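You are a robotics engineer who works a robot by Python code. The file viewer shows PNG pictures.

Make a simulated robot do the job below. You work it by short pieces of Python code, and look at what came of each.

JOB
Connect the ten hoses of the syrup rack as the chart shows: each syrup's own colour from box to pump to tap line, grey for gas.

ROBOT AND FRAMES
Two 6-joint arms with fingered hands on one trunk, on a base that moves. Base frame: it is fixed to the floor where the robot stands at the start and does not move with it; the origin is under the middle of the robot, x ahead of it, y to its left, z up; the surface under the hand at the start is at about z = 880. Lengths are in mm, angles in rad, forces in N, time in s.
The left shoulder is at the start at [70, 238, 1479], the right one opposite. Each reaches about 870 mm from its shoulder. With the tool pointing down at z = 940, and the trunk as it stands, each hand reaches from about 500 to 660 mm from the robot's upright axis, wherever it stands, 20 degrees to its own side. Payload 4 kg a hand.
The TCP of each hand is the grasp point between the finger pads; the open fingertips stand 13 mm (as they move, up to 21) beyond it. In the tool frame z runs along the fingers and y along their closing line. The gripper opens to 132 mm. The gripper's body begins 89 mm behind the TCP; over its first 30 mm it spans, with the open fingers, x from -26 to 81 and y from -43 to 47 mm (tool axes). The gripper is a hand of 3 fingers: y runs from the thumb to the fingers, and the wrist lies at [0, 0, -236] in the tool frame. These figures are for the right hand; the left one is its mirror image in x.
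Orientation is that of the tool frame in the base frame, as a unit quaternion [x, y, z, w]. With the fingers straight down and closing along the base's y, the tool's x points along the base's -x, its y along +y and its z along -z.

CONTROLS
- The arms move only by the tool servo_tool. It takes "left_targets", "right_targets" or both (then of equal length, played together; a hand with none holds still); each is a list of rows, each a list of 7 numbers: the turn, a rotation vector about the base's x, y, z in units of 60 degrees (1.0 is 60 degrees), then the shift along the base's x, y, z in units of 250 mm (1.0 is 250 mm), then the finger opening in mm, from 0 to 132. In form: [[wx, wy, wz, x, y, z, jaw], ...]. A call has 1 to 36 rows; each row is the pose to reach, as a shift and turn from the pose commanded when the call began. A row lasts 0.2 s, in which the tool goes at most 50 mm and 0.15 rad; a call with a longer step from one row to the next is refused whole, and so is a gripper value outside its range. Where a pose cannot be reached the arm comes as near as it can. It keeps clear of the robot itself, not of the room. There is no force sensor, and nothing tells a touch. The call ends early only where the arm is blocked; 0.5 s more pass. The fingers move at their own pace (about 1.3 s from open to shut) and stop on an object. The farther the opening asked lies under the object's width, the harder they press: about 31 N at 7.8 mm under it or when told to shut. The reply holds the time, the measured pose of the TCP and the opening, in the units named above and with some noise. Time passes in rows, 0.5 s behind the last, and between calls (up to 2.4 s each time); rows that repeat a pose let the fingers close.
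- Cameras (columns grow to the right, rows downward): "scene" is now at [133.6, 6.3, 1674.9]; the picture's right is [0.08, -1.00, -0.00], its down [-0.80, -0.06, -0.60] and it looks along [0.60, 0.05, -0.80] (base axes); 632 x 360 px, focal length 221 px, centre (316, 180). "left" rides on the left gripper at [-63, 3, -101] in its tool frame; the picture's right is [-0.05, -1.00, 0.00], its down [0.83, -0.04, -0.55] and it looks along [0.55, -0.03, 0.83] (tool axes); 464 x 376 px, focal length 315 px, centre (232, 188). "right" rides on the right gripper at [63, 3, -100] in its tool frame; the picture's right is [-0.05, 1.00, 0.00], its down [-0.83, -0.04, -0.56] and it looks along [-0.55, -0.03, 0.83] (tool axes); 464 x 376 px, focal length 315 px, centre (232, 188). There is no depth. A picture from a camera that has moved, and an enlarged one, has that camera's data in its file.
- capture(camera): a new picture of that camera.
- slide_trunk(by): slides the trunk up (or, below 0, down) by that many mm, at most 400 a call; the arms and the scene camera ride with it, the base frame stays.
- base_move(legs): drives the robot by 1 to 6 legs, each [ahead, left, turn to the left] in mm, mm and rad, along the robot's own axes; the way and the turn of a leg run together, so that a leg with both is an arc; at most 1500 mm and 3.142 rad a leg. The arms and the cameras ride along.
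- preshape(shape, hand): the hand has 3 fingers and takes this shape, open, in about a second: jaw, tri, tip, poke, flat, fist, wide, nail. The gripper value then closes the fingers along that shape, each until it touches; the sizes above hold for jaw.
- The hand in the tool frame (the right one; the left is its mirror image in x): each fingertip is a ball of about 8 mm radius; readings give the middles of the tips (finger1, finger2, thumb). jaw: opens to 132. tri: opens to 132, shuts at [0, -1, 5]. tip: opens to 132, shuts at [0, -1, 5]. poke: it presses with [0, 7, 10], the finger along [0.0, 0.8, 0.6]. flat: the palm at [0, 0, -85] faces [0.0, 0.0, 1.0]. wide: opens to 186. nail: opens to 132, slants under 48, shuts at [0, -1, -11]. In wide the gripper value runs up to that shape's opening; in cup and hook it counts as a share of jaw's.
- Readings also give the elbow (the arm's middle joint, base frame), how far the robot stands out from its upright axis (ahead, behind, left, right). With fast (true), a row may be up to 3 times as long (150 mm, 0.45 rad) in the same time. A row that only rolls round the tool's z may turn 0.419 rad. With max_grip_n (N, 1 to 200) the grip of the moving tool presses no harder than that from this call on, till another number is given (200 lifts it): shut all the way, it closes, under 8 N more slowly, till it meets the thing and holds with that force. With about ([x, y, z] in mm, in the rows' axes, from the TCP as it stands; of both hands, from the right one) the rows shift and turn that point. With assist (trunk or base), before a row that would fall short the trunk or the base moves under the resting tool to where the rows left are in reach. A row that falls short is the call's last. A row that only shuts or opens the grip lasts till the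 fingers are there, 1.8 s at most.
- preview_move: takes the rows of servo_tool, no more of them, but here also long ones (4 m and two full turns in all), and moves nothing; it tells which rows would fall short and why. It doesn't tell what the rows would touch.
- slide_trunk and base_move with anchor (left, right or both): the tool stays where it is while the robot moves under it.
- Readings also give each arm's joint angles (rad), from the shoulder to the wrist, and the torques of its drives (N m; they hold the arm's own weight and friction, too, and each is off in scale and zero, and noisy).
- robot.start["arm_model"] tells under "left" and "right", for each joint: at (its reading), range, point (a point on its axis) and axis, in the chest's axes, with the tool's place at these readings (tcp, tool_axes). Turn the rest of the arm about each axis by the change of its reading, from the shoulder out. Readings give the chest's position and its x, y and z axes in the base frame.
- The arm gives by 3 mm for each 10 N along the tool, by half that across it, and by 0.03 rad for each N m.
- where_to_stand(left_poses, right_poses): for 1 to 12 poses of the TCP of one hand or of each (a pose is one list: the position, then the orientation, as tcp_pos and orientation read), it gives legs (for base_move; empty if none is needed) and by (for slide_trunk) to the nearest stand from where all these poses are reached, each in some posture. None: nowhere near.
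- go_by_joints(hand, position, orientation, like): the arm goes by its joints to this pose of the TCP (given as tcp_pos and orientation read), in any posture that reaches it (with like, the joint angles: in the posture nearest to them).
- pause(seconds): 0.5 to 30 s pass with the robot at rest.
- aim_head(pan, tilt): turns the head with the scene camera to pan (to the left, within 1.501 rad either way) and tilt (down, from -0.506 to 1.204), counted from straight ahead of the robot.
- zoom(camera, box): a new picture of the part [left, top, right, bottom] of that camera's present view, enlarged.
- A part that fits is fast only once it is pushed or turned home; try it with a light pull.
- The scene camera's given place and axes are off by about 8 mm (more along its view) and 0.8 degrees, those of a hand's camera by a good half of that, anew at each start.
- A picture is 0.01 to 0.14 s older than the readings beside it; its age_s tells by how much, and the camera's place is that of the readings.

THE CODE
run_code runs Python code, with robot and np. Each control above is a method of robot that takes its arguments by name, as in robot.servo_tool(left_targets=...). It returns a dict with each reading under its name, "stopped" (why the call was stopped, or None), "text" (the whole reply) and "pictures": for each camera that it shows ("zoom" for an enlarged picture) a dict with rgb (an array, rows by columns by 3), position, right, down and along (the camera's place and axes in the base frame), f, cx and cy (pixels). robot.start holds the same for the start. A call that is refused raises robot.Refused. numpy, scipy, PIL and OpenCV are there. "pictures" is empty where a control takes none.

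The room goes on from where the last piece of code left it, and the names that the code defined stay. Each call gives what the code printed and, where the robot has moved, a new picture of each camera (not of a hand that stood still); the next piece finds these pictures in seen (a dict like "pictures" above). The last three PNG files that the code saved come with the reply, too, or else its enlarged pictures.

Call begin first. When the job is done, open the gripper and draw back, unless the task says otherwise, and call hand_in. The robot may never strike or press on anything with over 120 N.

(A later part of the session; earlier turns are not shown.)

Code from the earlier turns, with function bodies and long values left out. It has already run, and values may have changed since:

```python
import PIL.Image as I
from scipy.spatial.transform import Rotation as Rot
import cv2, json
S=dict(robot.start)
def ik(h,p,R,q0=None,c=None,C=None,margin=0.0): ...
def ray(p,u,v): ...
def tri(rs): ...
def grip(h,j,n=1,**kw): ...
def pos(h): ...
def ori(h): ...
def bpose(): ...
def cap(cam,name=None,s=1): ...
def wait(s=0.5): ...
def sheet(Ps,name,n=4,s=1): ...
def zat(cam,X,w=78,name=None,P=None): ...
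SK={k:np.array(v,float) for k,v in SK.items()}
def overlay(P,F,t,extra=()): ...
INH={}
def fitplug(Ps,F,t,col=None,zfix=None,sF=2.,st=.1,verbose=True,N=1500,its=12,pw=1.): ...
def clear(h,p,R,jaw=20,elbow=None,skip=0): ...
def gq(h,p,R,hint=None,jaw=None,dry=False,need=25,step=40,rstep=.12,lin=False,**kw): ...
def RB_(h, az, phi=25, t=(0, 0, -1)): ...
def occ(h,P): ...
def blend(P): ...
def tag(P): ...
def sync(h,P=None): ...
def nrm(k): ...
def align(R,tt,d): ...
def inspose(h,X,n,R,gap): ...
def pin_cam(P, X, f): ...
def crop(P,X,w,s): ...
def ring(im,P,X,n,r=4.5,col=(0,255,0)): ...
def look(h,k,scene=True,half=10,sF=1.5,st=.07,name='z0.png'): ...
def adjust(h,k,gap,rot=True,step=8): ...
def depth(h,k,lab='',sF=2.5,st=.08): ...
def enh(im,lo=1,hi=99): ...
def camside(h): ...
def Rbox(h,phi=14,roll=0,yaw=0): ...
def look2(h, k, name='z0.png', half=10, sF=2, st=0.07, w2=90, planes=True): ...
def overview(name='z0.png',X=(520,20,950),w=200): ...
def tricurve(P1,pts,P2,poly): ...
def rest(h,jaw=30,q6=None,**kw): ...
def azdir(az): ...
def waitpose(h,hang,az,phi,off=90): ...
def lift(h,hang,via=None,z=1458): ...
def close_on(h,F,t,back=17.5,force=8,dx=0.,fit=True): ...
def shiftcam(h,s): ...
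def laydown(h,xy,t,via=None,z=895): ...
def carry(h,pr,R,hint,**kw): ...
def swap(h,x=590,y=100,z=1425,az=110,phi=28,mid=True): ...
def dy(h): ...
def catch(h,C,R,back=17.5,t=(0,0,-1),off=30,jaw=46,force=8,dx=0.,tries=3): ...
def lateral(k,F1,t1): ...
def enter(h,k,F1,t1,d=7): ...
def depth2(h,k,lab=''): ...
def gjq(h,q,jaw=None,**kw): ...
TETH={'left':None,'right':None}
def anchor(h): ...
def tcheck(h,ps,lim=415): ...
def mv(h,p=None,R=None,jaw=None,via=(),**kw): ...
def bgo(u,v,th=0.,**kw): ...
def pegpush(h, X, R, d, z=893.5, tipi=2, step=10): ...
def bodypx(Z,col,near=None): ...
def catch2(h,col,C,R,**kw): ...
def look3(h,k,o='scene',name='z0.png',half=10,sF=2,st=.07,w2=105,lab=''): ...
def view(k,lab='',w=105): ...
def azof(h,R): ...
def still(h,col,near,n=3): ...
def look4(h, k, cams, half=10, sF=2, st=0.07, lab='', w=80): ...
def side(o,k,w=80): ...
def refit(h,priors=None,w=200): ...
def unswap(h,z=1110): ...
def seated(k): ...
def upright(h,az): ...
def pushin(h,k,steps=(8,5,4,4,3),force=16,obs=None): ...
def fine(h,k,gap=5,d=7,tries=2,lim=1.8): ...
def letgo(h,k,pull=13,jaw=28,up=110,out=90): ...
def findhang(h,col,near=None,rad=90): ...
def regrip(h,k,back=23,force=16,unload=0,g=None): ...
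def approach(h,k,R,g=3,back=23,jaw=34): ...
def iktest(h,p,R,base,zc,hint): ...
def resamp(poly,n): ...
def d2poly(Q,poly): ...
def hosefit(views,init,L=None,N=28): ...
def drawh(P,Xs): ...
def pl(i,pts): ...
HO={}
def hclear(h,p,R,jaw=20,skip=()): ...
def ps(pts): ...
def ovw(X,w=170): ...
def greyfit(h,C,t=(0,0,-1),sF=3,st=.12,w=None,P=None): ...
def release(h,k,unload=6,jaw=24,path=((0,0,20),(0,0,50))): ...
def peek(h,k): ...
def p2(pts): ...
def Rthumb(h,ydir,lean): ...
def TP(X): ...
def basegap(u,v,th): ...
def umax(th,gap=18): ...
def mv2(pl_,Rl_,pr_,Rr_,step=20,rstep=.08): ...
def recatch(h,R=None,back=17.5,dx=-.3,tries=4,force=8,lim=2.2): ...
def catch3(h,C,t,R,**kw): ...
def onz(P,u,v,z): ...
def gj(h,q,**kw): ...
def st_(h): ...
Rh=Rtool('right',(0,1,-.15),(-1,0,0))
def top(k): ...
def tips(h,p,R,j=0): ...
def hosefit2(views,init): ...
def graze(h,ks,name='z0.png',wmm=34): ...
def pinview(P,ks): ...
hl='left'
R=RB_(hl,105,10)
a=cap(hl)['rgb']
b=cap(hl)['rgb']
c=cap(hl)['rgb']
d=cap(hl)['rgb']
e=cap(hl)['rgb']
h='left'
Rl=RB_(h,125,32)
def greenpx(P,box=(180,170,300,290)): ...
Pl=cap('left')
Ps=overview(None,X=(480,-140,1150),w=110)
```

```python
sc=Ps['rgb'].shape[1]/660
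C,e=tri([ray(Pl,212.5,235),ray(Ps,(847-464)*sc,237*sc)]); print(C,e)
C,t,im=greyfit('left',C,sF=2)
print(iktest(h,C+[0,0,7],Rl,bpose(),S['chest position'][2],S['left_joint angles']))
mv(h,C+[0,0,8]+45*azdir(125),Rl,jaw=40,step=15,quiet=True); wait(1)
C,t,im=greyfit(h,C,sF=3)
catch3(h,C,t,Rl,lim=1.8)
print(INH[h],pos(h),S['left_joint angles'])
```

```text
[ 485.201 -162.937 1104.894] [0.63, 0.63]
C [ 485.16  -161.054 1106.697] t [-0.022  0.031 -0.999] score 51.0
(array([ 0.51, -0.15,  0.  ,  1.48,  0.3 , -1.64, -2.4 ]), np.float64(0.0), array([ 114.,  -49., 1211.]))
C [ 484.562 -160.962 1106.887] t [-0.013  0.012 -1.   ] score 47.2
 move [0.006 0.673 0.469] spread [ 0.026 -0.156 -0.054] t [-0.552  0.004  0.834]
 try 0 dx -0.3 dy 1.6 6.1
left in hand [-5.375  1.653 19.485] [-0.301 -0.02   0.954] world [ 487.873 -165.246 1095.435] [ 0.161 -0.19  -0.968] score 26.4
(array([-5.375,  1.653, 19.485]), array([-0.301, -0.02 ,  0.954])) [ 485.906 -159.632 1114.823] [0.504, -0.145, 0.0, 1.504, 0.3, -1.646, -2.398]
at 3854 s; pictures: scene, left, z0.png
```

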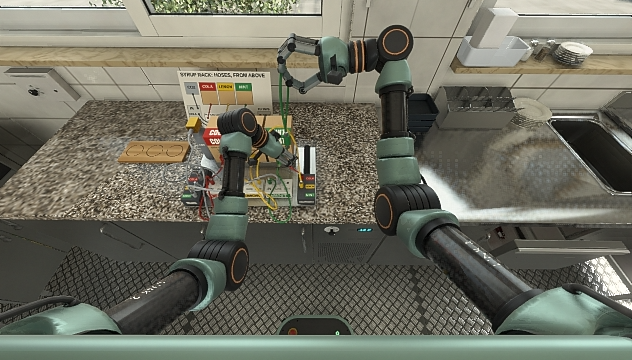

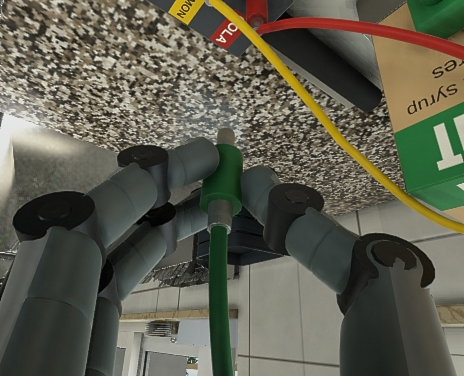

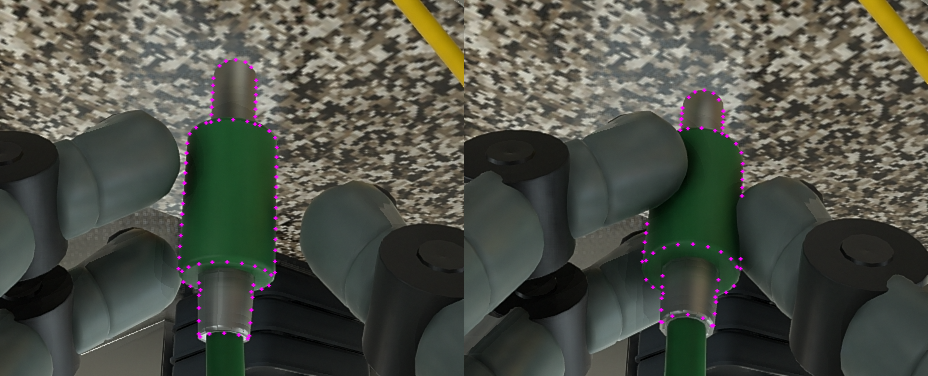

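```python
grip(h,36,2,max_grip_n=10); Rl=RB_(h,127,39)
mv(h,C+[0,0,8]+25*azdir(127),Rl,jaw=40,step=10,quiet=True); wait(3)
C,t,im=greyfit(h,C,sF=3)
catch3(h,C,t,Rl,lim=1.8)
print(INH[h],pos(h),S['left_joint angles'])
```

```text
C [ 484.177 -161.641 1106.777] t [ 0.003 -0.093 -0.996] score 41.9
 move [ 1.138 -0.418  0.032] spread [-0.057  0.069  0.029] t [-0.525  0.054  0.849]
 move [-0.764  0.428  0.131] spread [-0.128  0.201  0.13 ] t [-0.535  0.054  0.843]
 try 0 dx -0.3 dy 1.6 7.1
left in hand [-6.861  3.086 21.105] [-0.408 -0.034  0.913] world [ 488.533 -165.924 1095.138] [ 0.185 -0.187 -0.965] score 26.2
(array([-6.861,  3.086, 21.105]), array([-0.408, -0.034,  0.913])) [ 486.142 -157.682 1115.834] [0.431, -0.103, 0.0, 1.569, 0.421, -1.539, -2.381]
at 3868 s; pictures: scene, left, z0.png
```

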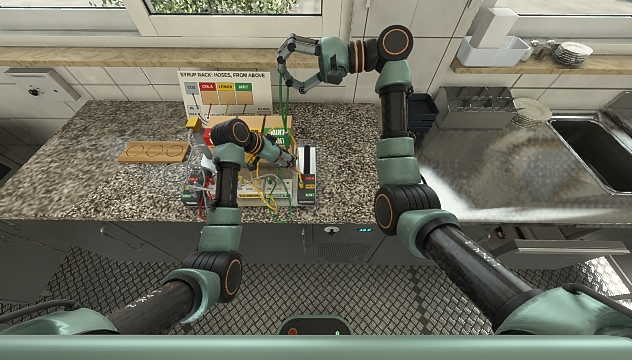

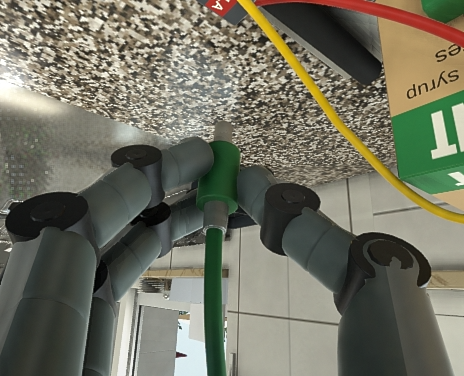

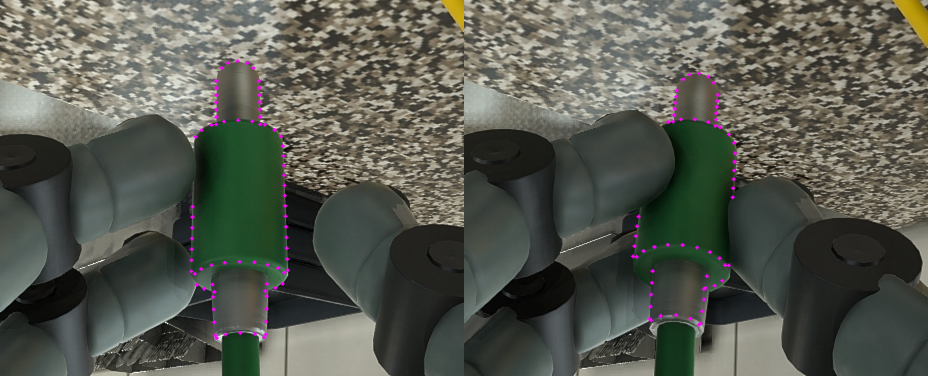

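```python
k='Mout'; n=nrm(k); TETH['left']='right'; TETH['right']='left'
R=upright(h,135); p,R=inspose(h,SK[k]+[0,-2,0],n,R,14)
print(p,hclear(h,p,R,8),hclear(h,p-[0,0,30],R,8))
mv2(p+[-14,-10,60],R,[472,-175,1335],Rh,step=15)
a=cap(h)['rgb']
mv2(p,R,[480,-178,1262],Rh,step=10)
look3(h,k); print(dy(h),S['clock'],S['left_joint angles'])
sheet([a,cap(h)['rgb']],'z1.png',2)
```

```text
[ 505.618 -129.154  985.652] {'gM': (-5, 17, [444, -39, 1046]), 'nB': (15, 8, [517, -112, 957])} {'yT': (21, 3, [493, -187, 968]), 'gM': (-2, 17, [451, -46, 1042]), 'nB': (-5, 0, [495, -136, 946])}
 hole (array([-0.919, -0.941,  0.   ]), np.float64(4.41), 45) 
 hole (array([-1.867, -3.563,  0.   ]), np.float64(3.46), 52) NOT USED
 left in hand [-6.001  2.895 21.78 ] [-0.39  -0.023  0.921] score 31.0 | tip-hole [ 2.587 -0.856 12.847] tilt [ 0.006 -0.017  0.   ]
1.6000000000000014 3873.0 [0.55, -0.105, 0.0, 1.07, 0.216, -1.332, -2.337]
at 3874 s; pictures: scene, right, left, z0.png, z1.png
```

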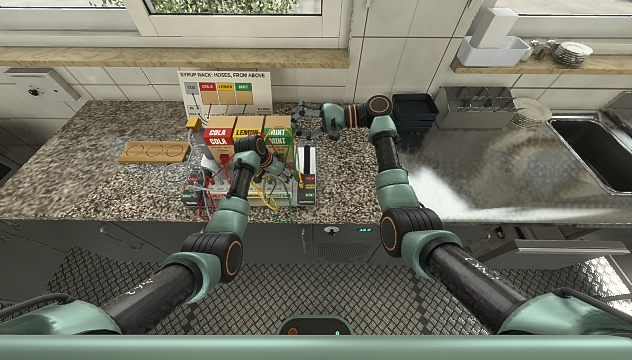

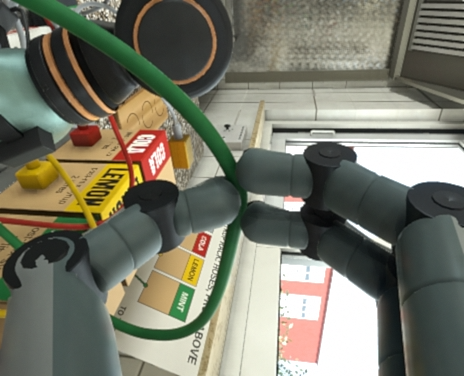

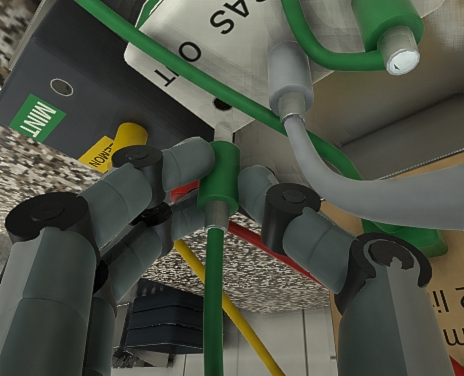

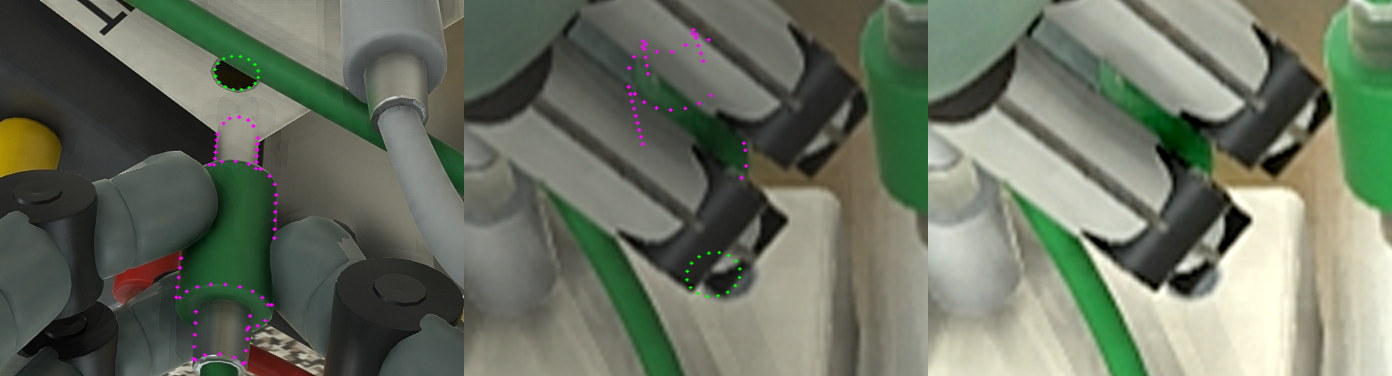

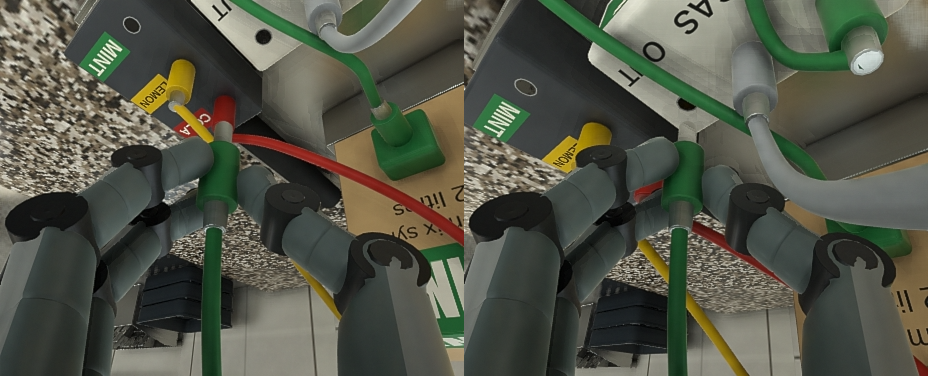

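```python
eh0=look.eh.copy(); adjust(h,k,4.5,rot=True)
F1,t1=look3(h,k,sF=1,st=.04); print(eh0,look.eh,dy(h))
```

```text
hole (array([-3.53 , -1.351,  0.   ]), np.float64(3.13), 18) NOT USED
 hole (array([ 5.226, -3.174,  0.   ]), np.float64(5.39), 22) NOT USED
 left in hand [-6.182  2.734 21.734] [-0.437 -0.017  0.899] score 26.9 | tip-hole [-1.193  0.093  5.069] tilt [-0.035  0.026  0.001]
[ 0.946  0.91  -0.045] [ 0.946  0.91  -0.045] 1.6000000000000014
at 3875 s; pictures: scene, left, z0.png
```

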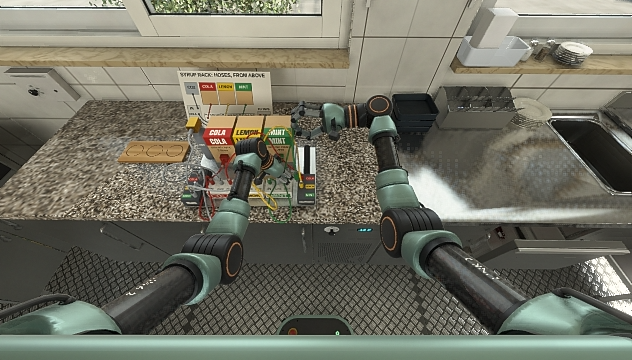

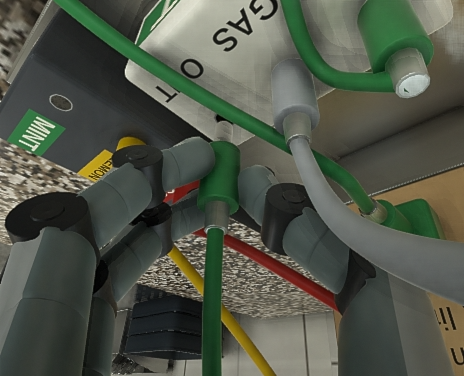

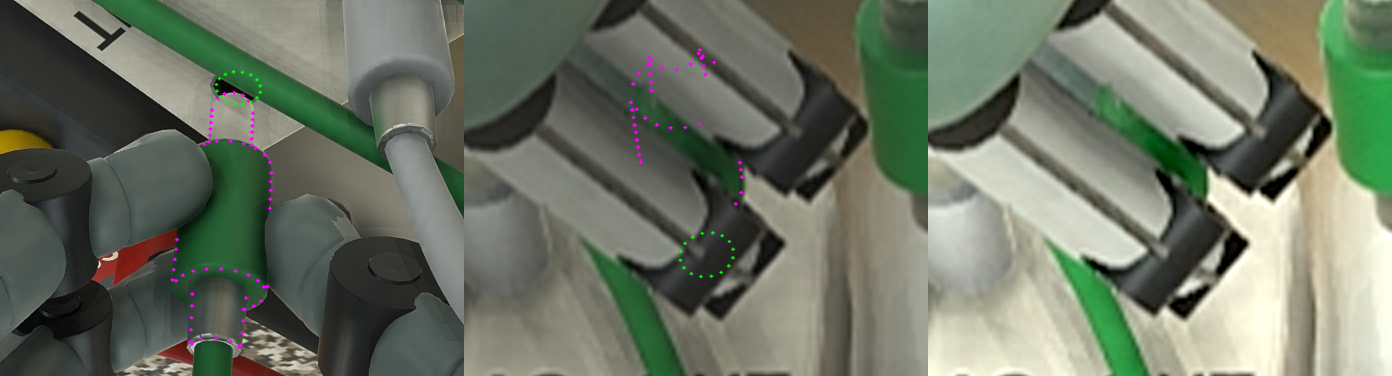

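```python
t0=np.array(S[h+'_joint torques'])
enter(h,k,F1+[.3,0,0],t1,7)
ims=[depth(h,k,'entered',sF=1.5,st=.04)]+peek(h,k)
sheet([cv2.resize(i,(464,376)) for i in ims],'z0.png',3)
```

```text
entered front face above socket 11.7 lateral [ 1.325 -0.971  0.   ] tilt [-0.072  0.019  0.003] in hand [-6.761  3.279 20.806] score 22.1 7.7 [[-11.9, 12.8, 4.7], [11.7, 11.2, 4.6], [-0.4, -11.1, 3.8]] tcp [ 506.118 -129.228  967.099]
[[-11.9, 12.8, 4.7], [11.7, 11.2, 4.6], [-0.4, -11.1, 3.8]] [-0.2  0.6 -0.7] [ 506.118 -129.228  967.099]
at 3876 s; pictures: scene, left, z0.png
```

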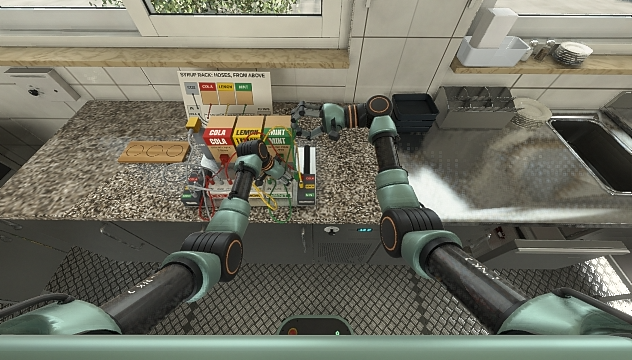

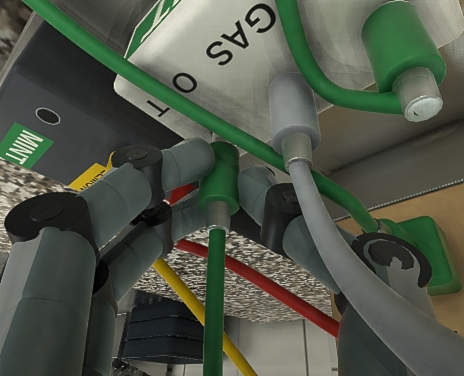

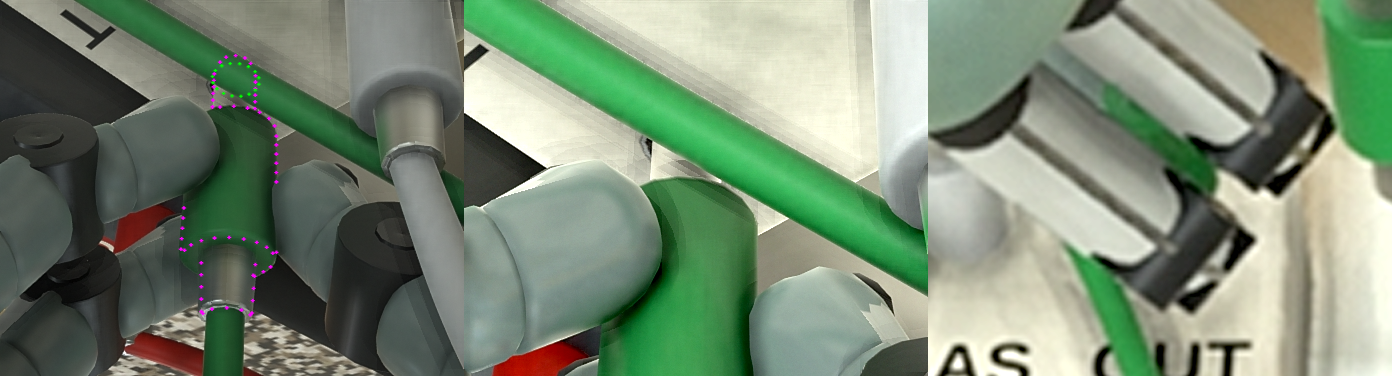

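```python
ims=pushin(h,k,steps=(6,4,4,3,3,2))
ims.append(depth(h,k,'pushed'))
sheet(ims,'z0.png',4)
```

```text
cmd 6 moved 5.9 dtau [-1.3 -0.1 -0.9] dy 3.1 7.7
cmd 10 moved 6.8 dtau [-3.5  1.  -2.2] dy 4.5 7.1
cmd 14 moved 9.4 dtau [-5.2  1.6 -3.1] dy 3.9 7.3
cmd 17 moved 10.8 dtau [-6.7  1.7 -4. ] dy 3.9 7.1
cmd 20 moved 12.7 dtau [-6.4  2.7 -4. ] dy 3.9 7.6
cmd 22 moved 12.9 dtau [-8.4  3.  -5. ] dy 4.6 7.7
pushed front face above socket 0.3 lateral [ 1.301 -2.552  0.   ] tilt [-0.01  -0.033  0.001] in hand [-4.778  4.887 19.323] score 13.9 7.7 [[-11.8, 13.8, 4.8], [11.7, 9.2, 4.7], [-0.2, -8.9, 2.6]] tcp [ 506.433 -128.781  953.517]
at 3881 s; pictures: scene, left, z0.png
```

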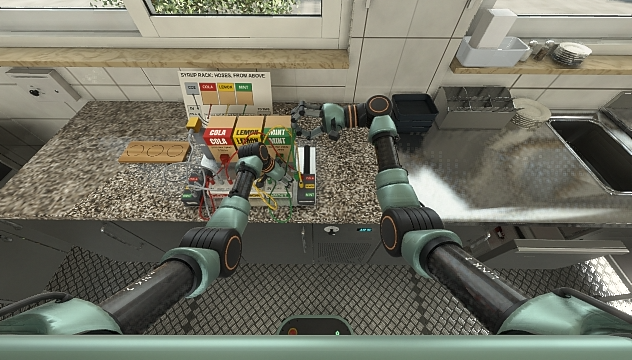

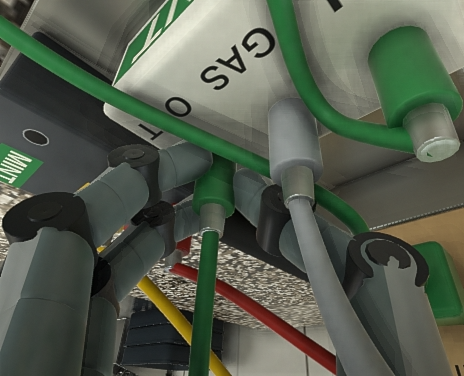

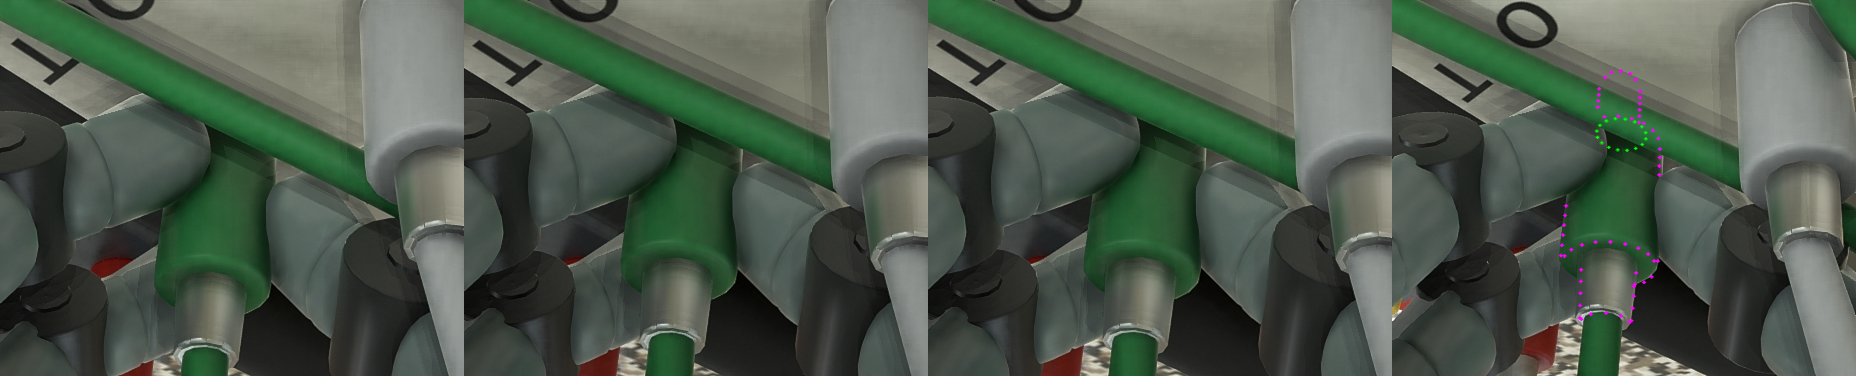

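```python
ims=release(h,k,unload=9,jaw=22,path=((-1,0,14),(-6,-2,34)))
ims.append(enh(zat(h,SK[k]+[0,10,12],200)['rgb']))
mv(h,pos(h)+[-25,-5,30],step=12,quiet=True)
P=sync(h); Z=occ(h,zat(h,SK[k]+[0,10,15],170,P=P))
for k_ in ('Mout','Mgas'):
    F,t=fitplug([Z],SK[k_]-look.eh+[0,0,.5],np.array([0,0,-1.]),sF=2,st=.02,verbose=False); print(k_,F-SK[k_],t,fitplug.score); ims.append(overlay(Z,F,t))
sheet(ims,'z0.png',3)
Z=zat('scene',SK[k]+[0,10,10],53); I.fromarray(Z['rgb']).save('z1.png')
```

```text
Mout [ 0.056 -1.224  0.199] [ 0.007 -0.018 -1.   ] 26.777600700157205
Mgas [-1.012 -0.359  1.544] [-0.007 -0.01  -1.   ] 21.02006596037924
at 3888 s; pictures: scene, left, z0.png, z1.png
```

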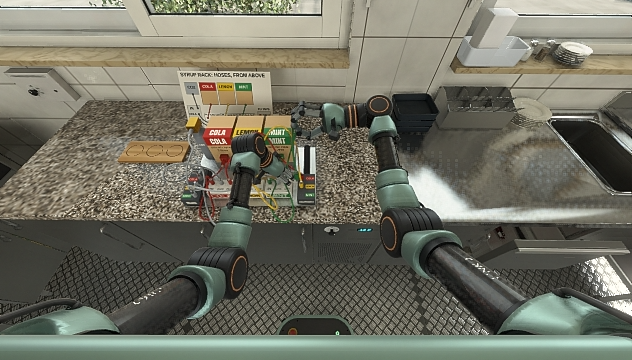

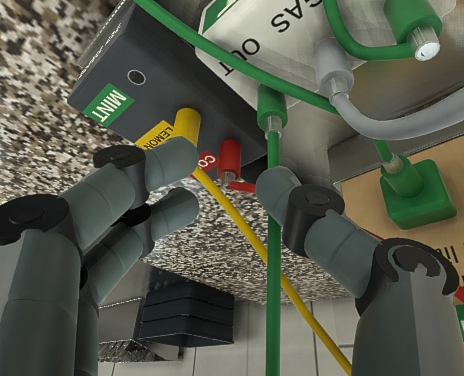

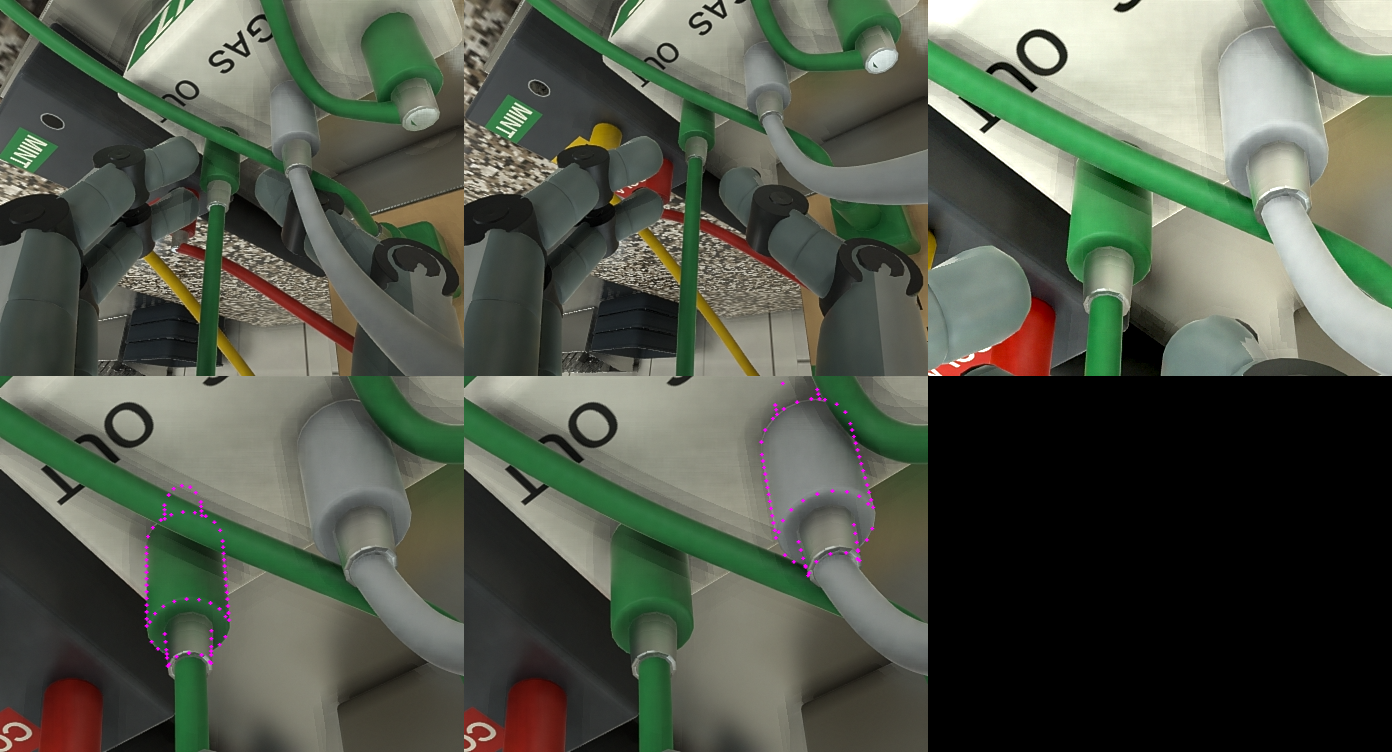

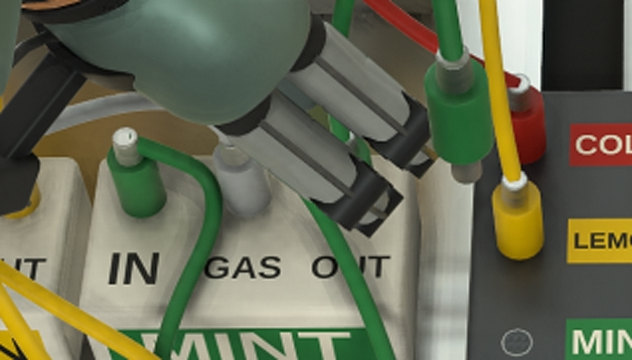

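```python
mv(h,[420,-120,1060],step=20,quiet=True)
R=RB_(h,168,57); p=np.array([315,-80,941.])
print(clear(h,p,R,120),hclear(h,p,R,120),ik(h,p,R))
gq(h,[330,-70,1060],RB_(h,160,45),jaw=120,lin=True)
gq(h,p,R,lin=True)
graze(h,['Mout','Mgas','Min','Lout'],wmm=40)
```

```text
(60.7, 'counter', 8) {} (array([-0.445, -0.124,  0.   ,  1.777,  0.406, -0.396, -2.185]), np.float64(3.233088109032651e-12))
left [ 329.762  -70.116 1059.   ] q [-0.314 -0.063  0.     2.197  0.23  -1.15  -1.977] gap 119.9
left [316.431 -79.555 940.9  ] q [-0.452 -0.131  0.     1.778  0.408 -0.384 -2.197] gap 119.9
camera [196.54  -56.69  936.845]
at 3895 s; pictures: scene, left, z0.png
```

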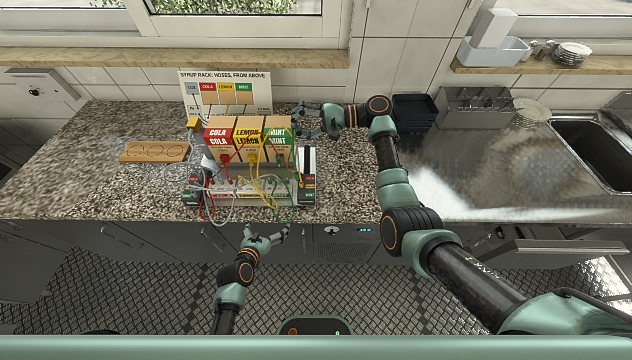

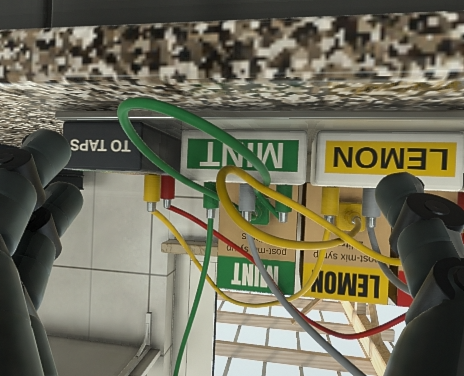

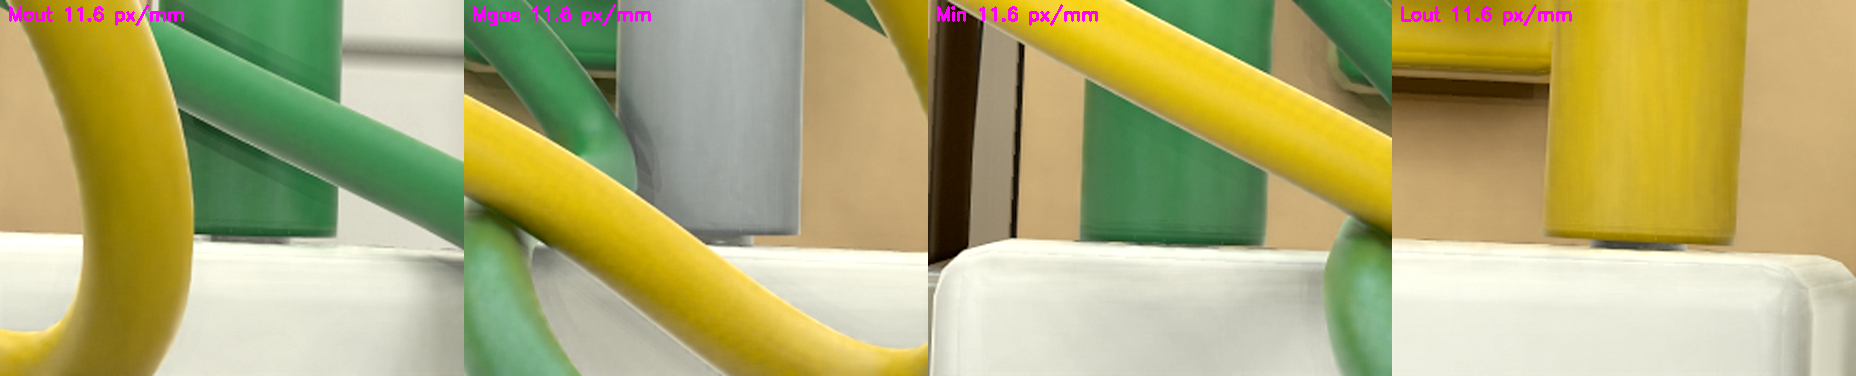

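```python
def Rpress(yaw,lean):
    a=np.radians(lean); z=np.array([np.sin(a),0,-np.cos(a)]); y=np.array([np.cos(a),0,np.sin(a)])
    return Rot.from_euler('z',yaw,degrees=True)*Rot.from_matrix(np.c_[np.cross(y,z),y,z])
def presspose(k,R,yaw,jaw,up=0,rad=12.3):
    B=SK[k]+[0,0,26+6.5+up]-rad*azdir(yaw); return B-R.apply([0,-jaw/2-9,4])
HO['n2']=resamp(np.array([top('Mout'),[512,-150,1100],[520,-190,1230]]),28)
for yaw,lean,jaw in ((0,45,50),(0,55,50),(-12,50,50),(10,50,50),(0,50,30),(0,35,40)):
    R=Rpress(yaw,lean); p=presspose('Mgas',R,yaw,jaw)
    print(yaw,lean,jaw,p,hclear(h,p,R,jaw),clear(h,p+[-2,0,4],R,jaw),iktest(h,p,R,(-140,-285,0),1476,[.2,0,0,1.5,0,-1,0])[:2])
```

```text
0 45 50 [513.213 -95.4   993.07 ] {'rT': (21, 0, [568, -120, 1004]), 'gM': (1, 8, [504, -95, 971]), 'nB': (20, 8, [516, -113, 957]), 'n2': (25, 4, [510, -144, 1059])} (1.6, 'f_Mgas', 8) (array([ 0.22, -0.11,  0.  ,  1.4 , -0.13, -0.84,  0.03]), np.float64(0.0))
0 55 50 [508.225 -95.4   996.345] {'gM': (1, 8, [504, -95, 971]), 'nB': (20, 8, [516, -113, 957]), 'n2': (21, 4, [510, -145, 1064])} (1.7, 'f_Mgas', 8) (array([ 0.12, -0.12,  0.  ,  1.44, -0.14, -0.6 ,  0.03]), np.float64(0.0))
-12 50 50 [510.649 -96.749 994.817] {'gM': (1, 8, [504, -95, 971]), 'nB': (21, 8, [517, -112, 957]), 'n2': (19, 4, [510, -145, 1062])} (1.4, 'f_Mgas', 8) (array([ 0.18, -0.02,  0.  ,  1.42,  0.21, -0.75, -0.3 ]), np.float64(0.0))
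10 50 50 [510.692 -94.273 994.817] {'gM': (1, 8, [504, -95, 971]), 'nB': (19, 8, [515, -115, 956]), 'n2': (25, 8, [504, -132, 971])} (1.5, 'f_Mgas', 8) (array([ 0.18, -0.19,  0.  ,  1.4 , -0.42, -0.74,  0.31]), np.float64(0.0))
0 50 30 [504.363 -95.4   987.156] {'gM': (1, 8, [504, -95, 971]), 'nB': (20, 8, [516, -113, 957]), 'n2': (20, 2, [507, -138, 1019])} (1.7, 'f_Mgas', 8) (array([ 0.15, -0.11,  0.  ,  1.43, -0.13, -0.71,  0.03]), np.float64(0.0))
0 35 40 [513.461 -95.4   986.11 ] {'rT': (19, 0, [564, -126, 1000]), 'gM': (1, 8, [504, -95, 971]), 'nB': (20, 8, [516, -113, 957]), 'n2': (19, 6, [510, -145, 1066])} (1.5, 'f_Mgas', 8) (array([ 0.33, -0.11,  0.  ,  1.32, -0.12, -1.04,  0.03]), np.float64(0.0))
at 3895 s; pictures: none, as the robot has not moved
```

```python
mv(h,[320,-70,1050],RB_(h,168,50),jaw=50,step=25,quiet=True)
mv('right',[480,-235,1250],Rh,step=10,quiet=True)
bgo(-140,-280,0,anchor='right')
R=Rpress(-4,45); p=presspose('Mgas',R,-4,50,up=1.1)
gq(h,[400,-95,1085],R,hint=[.2,-.1,0,1.5,0,-1,0],lin=True)
mv(h,p+[-4,-5,70],R,step=20,quiet=True); a=cap(h)['rgb']
mv(h,p+[-4,-4,25],R,step=10,quiet=True); b=cap(h)['rgb']
mv(h,p+[-2,-1,8],R,step=6,quiet=True)
P=sync(h); Z=occ(h,zat(h,SK['Mgas']+[0,0,28],150,P=P))
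F,t=fitplug([Z],SK['Mgas']+[0,0,1.1],np.array([0,0,-1.]),sF=2,st=.01,verbose=False); print(F-SK['Mgas'],fitplug.score)
th_=pos(h)+ori(h).apply(S['left_fingertips'][2]); print('thumb',th_-SK['Mgas'])
sheet([a,b,cap(h)['rgb'],overlay(Z,F,t)],'z0.png',4)
```

```text
Traceback (most recent call last):
  File "code495", line 1, in <module>
    mv(h,[320,-70,1050],RB_(h,168,50),jaw=50,step=25,quiet=True)
    ~~^^^^^^^^^^^^^^^^^^^^^^^^^^^^^^^^^^^^^^^^^^^^^^^^^^^^^^^^^^
  File "code125", line 14, in mv
    tcheck(h,[np.array(w[0],float) for w in list(via)+[(p,)] if w[0] is not None]+[pos(h)]); return _mv0(h,p,R,jaw,via=via,**kw)
                                                                                                    ~~~~^^^^^^^^^^^^^^^^^^^^^^^^
  File "code19", line 38, in mv
    if 'every row is in reach' not in t: raise Short(t.split('\n')[0])
                                         ^^^^^^^^^^^^^^^^^^^^^^^^^^^^^
Short: left hand would fall short: row 4, 5 (row 4: the arm would meet the robot's body; short by 18.0 mm and 0.017 rad; no clear posture reaches the last pose from here; it does with the base -100.0 mm ahead and 0.0 to the left; it does with the tool turned by [-0.017, -0.262, 0.0] rad about the base axes; with assist the robot looks for a place from which the rows are in reach)
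at 3895 s; pictures: scene
```

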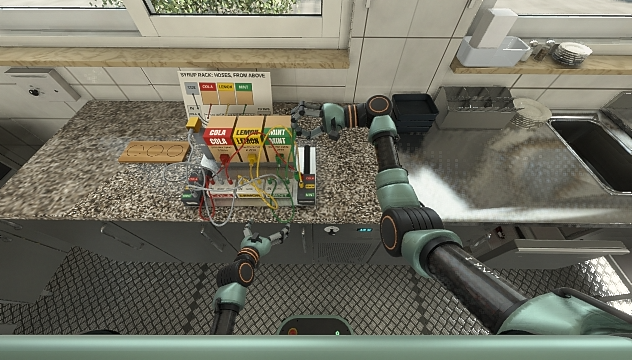

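```python
gq(h,[335,-60,1060],RB_(h,160,45),jaw=50,lin=True)
mv('right',[480,-235,1250],Rh,step=10,quiet=True)
bgo(-150,-280,0,anchor='right'); print(pos('left'))
R=Rpress(-4,45); p=presspose('Mgas',R,-4,50,up=1.1)
gq(h,[400,-85,1085],R,hint=[.2,-.1,0,1.5,0,-1,0],lin=True)
mv(h,p+[-4,-5,70],R,step=20,quiet=True); a=cap(h)['rgb']
mv(h,p+[-4,-4,25],R,step=10,quiet=True); b=cap(h)['rgb']
mv(h,p+[-2,-1,8],R,step=6,quiet=True)
P=sync(h); Z=occ(h,zat(h,SK['Mgas']+[0,0,28],150,P=P))
F,t=fitplug([Z],SK['Mgas']+[0,0,1.1],np.array([0,0,-1.]),sF=2,st=.01,verbose=False); print(F-SK['Mgas'],fitplug.score)
th_=pos(h)+ori(h).apply(S['left_fingertips'][2]); print('thumb',th_-SK['Mgas'])
sheet([a,b,cap(h)['rgb'],overlay(Z,F,t)],'z0.png',4)
```

```text
left [ 335.235  -61.6   1061.8  ] q [-0.3   -0.01   0.     2.189  0.26  -1.147 -1.932] gap 53.3
base [-149.298 -279.879   -0.003] 
[ 323.552 -101.32  1062.1  ]
left [ 400.801  -85.494 1084.1  ] q [-0.07  -0.154  0.     2.047 -0.061 -1.189 -0.145] gap 50.2
[-1.68  -0.815  1.8  ] 20.83323447049893
thumb [-14.838   1.611  40.916]
at 3912 s; pictures: scene, right, left, z0.png
```

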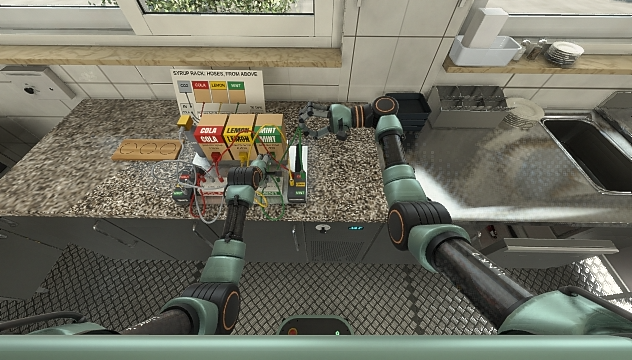

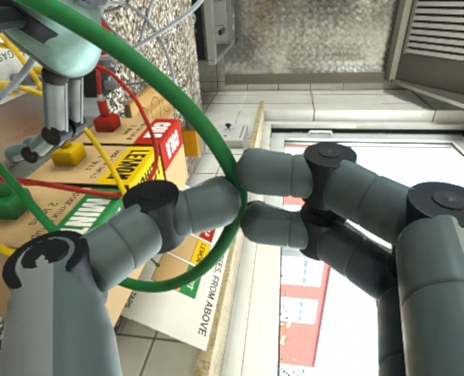

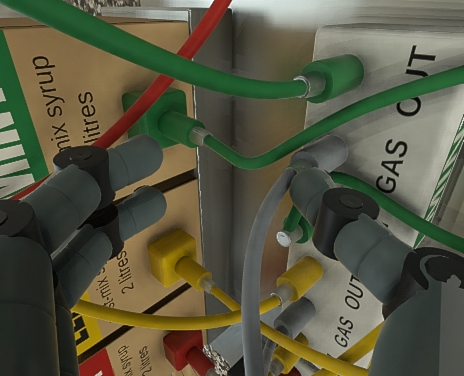

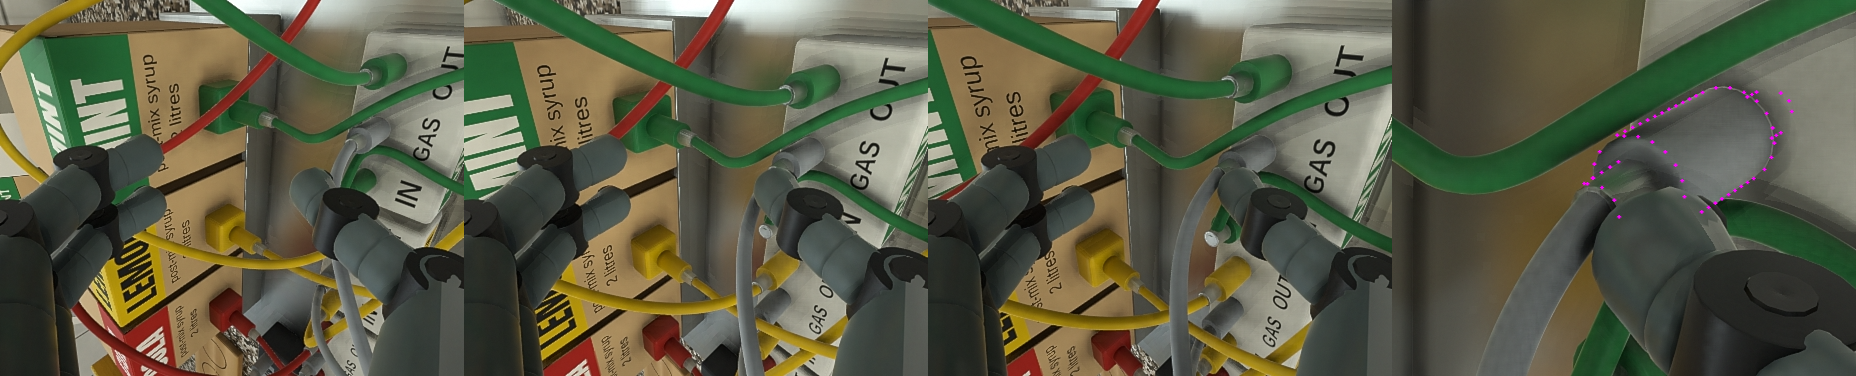

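```python
def press(h,steps,lim=7.):
    t0=np.array(S[h+'_joint torques']); p0=pos(h).copy(); tot=0
    for d in steps:
        mv(h,pos(h)-[0,0,d],step=2,quiet=True); tot+=d; dt=np.array(S[h+'_joint torques'])-t0
        print('cmd',tot,'moved',np.round(pos(h)-p0,1),'dtau',np.round(dt,1)[[0,1,3]],S[h+'_fingertips'][2])
        if abs(dt[0])>lim: break
    return tot
grip(h,50,1,max_grip_n=40)
mv(h,pos(h)+[1.0,-2.0,0],step=2,quiet=True)
press(h,(4,3,2,2,2,2,2))
sheet([zat(h,SK['Mgas']+[0,0,24],150)['rgb']],'z0.png',1)
```

```text
cmd 4 moved [-1.3 -1.2 -3.7] dtau [-1.1  1.  -0.1] [0.4, -33.9, 4.0]
cmd 7 moved [-2.2 -0.1 -6.6] dtau [-1.2  1.2 -0.9] [0.4, -33.9, 4.0]
cmd 9 moved [-0.4  0.9 -7.8] dtau [-1.9  1.1 -1. ] [-0.1, -31.9, 4.3]
cmd 11 moved [-0.1  0.4 -8. ] dtau [-2.6  1.2 -2.6] [-0.1, -31.9, 4.3]
cmd 13 moved [ -0.4  -1.2 -12.5] dtau [-1.   0.2  0.3] [0.4, -39.1, 4.4]
cmd 15 moved [ -1.2  -2.3 -13.8] dtau [1.8 1.  0.5] [0.0, -34.0, 4.5]
cmd 17 moved [ -1.8  -0.7 -16.7] dtau [ 1.1  1.1 -0.2] [0.1, -33.1, 4.4]
at 3918 s; pictures: scene, left, z0.png
```

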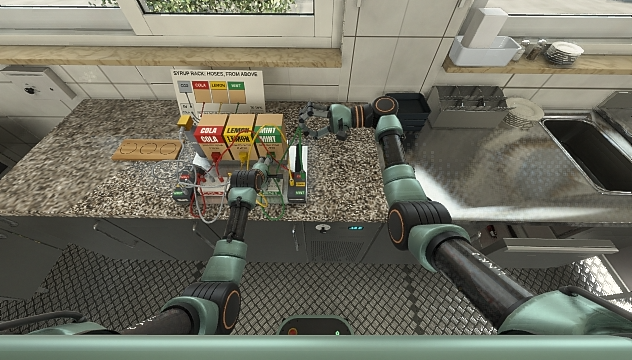

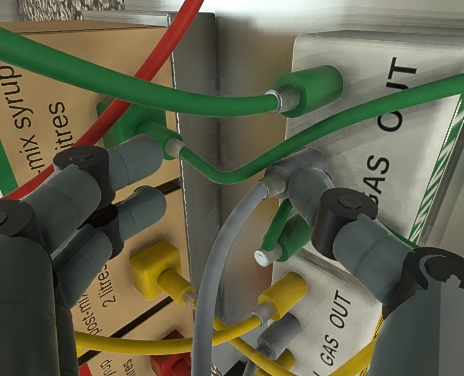

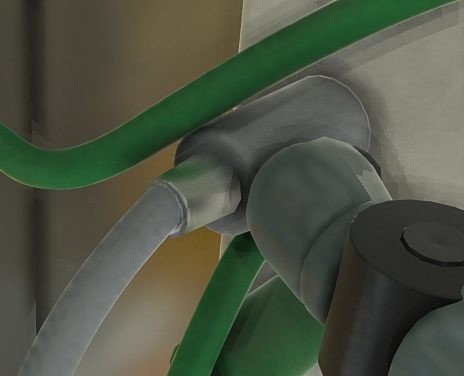

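```python
Xp=SK['Mgas']+[-1.5,-.8,0]
R2=Rpress(-4,16); p2=Xp+[0,0,17]-R2.apply([0,-.5,4.5])
print(pos(h),p2,hclear(h,p2,R2,26),clear(h,p2,R2,26))
mv(h,pos(h)+[-5,0,6],step=5,quiet=True); grip(h,30,1,max_grip_n=10)
mv(h,p2+[0,0,16],R2,step=6,rstep=.08,quiet=True); a=cap(h)['rgb']
mv(h,p2,R2,step=5,quiet=True)
P=sync(h); Z=occ(h,zat(h,SK['Mgas']+[0,0,22],170,P=P))
F,t=fitplug([Z],Xp+[0,0,1.1],np.array([0,0,-1.]),sF=2,st=.01,verbose=False); print(F-SK['Mgas'],fitplug.score)
print('tips rel plug',(pos(h)+ori(h).apply(S['left_fingertips'])-F).round(1))
sheet([a,cap(h)['rgb'],overlay(Z,F,t)],'z0.png',3)
```

```text
[510.671 -98.416 985.1  ] [502.042 -96.147 955.163] {'rT': (10, 4, [566, -123, 1002]), 'gM': (9, 13, [468, -63, 1032]), 'nB': (-8, 0, [520, -109, 959]), 'n2': (14, 6, [508, -141, 1035])} (3.5, 'pumps', 8)
[ 0.102 -0.891  1.849] 25.86673075418686
tips rel plug [[ 20.6 -13.   22.4]
 [ 20.8  11.3  21.8]
 [-24.4   2.5   9.9]]
at 3925 s; pictures: scene, left, z0.png
```

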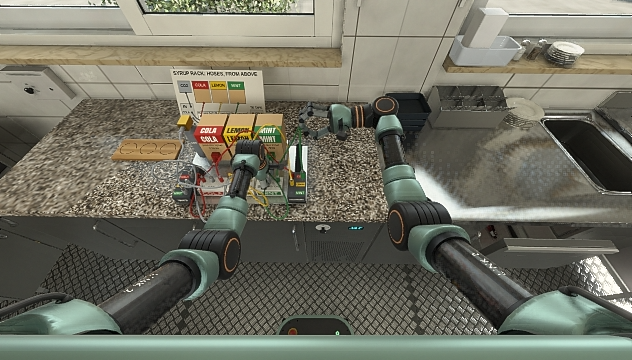

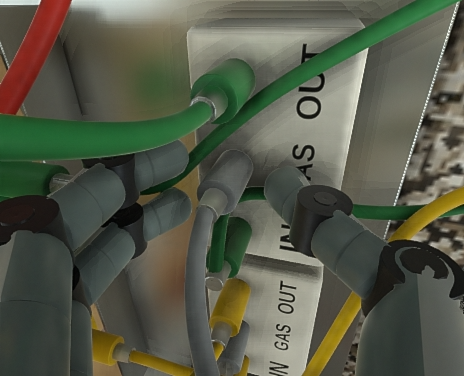

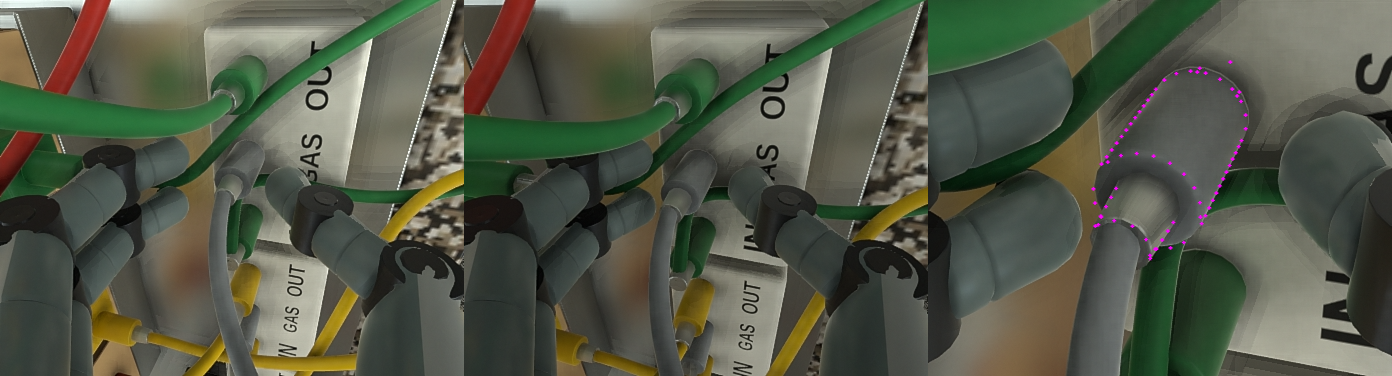

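```python
mv(h,pos(h)+[-.5,.6,0],step=2,quiet=True)
grip(h,0,4,max_grip_n=14); print(S['left_finger_gap'],S['left_fingertips'])
za=zat(h,SK['Mgas']+[0,0,10],100)
press(h,(3,3,3,2,2),lim=7.5)
zb=zat(h,SK['Mgas']+[0,0,10],100)
sheet([enh(za['rgb']),enh(zb['rgb'])],'z0.png',2)
```

```text
11.8 [[-11.9, 20.8, 6.3], [11.7, 8.5, 4.8], [0.2, -13.9, 3.7]]
cmd 3 moved [-0.6 -0.4 -0.5] dtau [ 2.2 -1.3  0.1] [-0.4, -10.4, 3.4]
cmd 6 moved [-0.9 -0.1 -1.6] dtau [-0.8 -1.2 -0.6] [-0.4, -9.1, 2.9]
cmd 9 moved [-0.8 -0.3 -1.3] dtau [-1.  -1.3 -1.6] [-0.2, -8.0, 2.4]
cmd 11 moved [-1.2 -0.4 -3.8] dtau [-1.3 -1.2 -2.1] [-0.4, -8.2, 1.9]
cmd 13 moved [-1.3 -1.3 -3.8] dtau [-3.2 -2.8 -2.2] [-0.4, -8.2, 1.9]
at 3931 s; pictures: scene, right, left, z0.png
```

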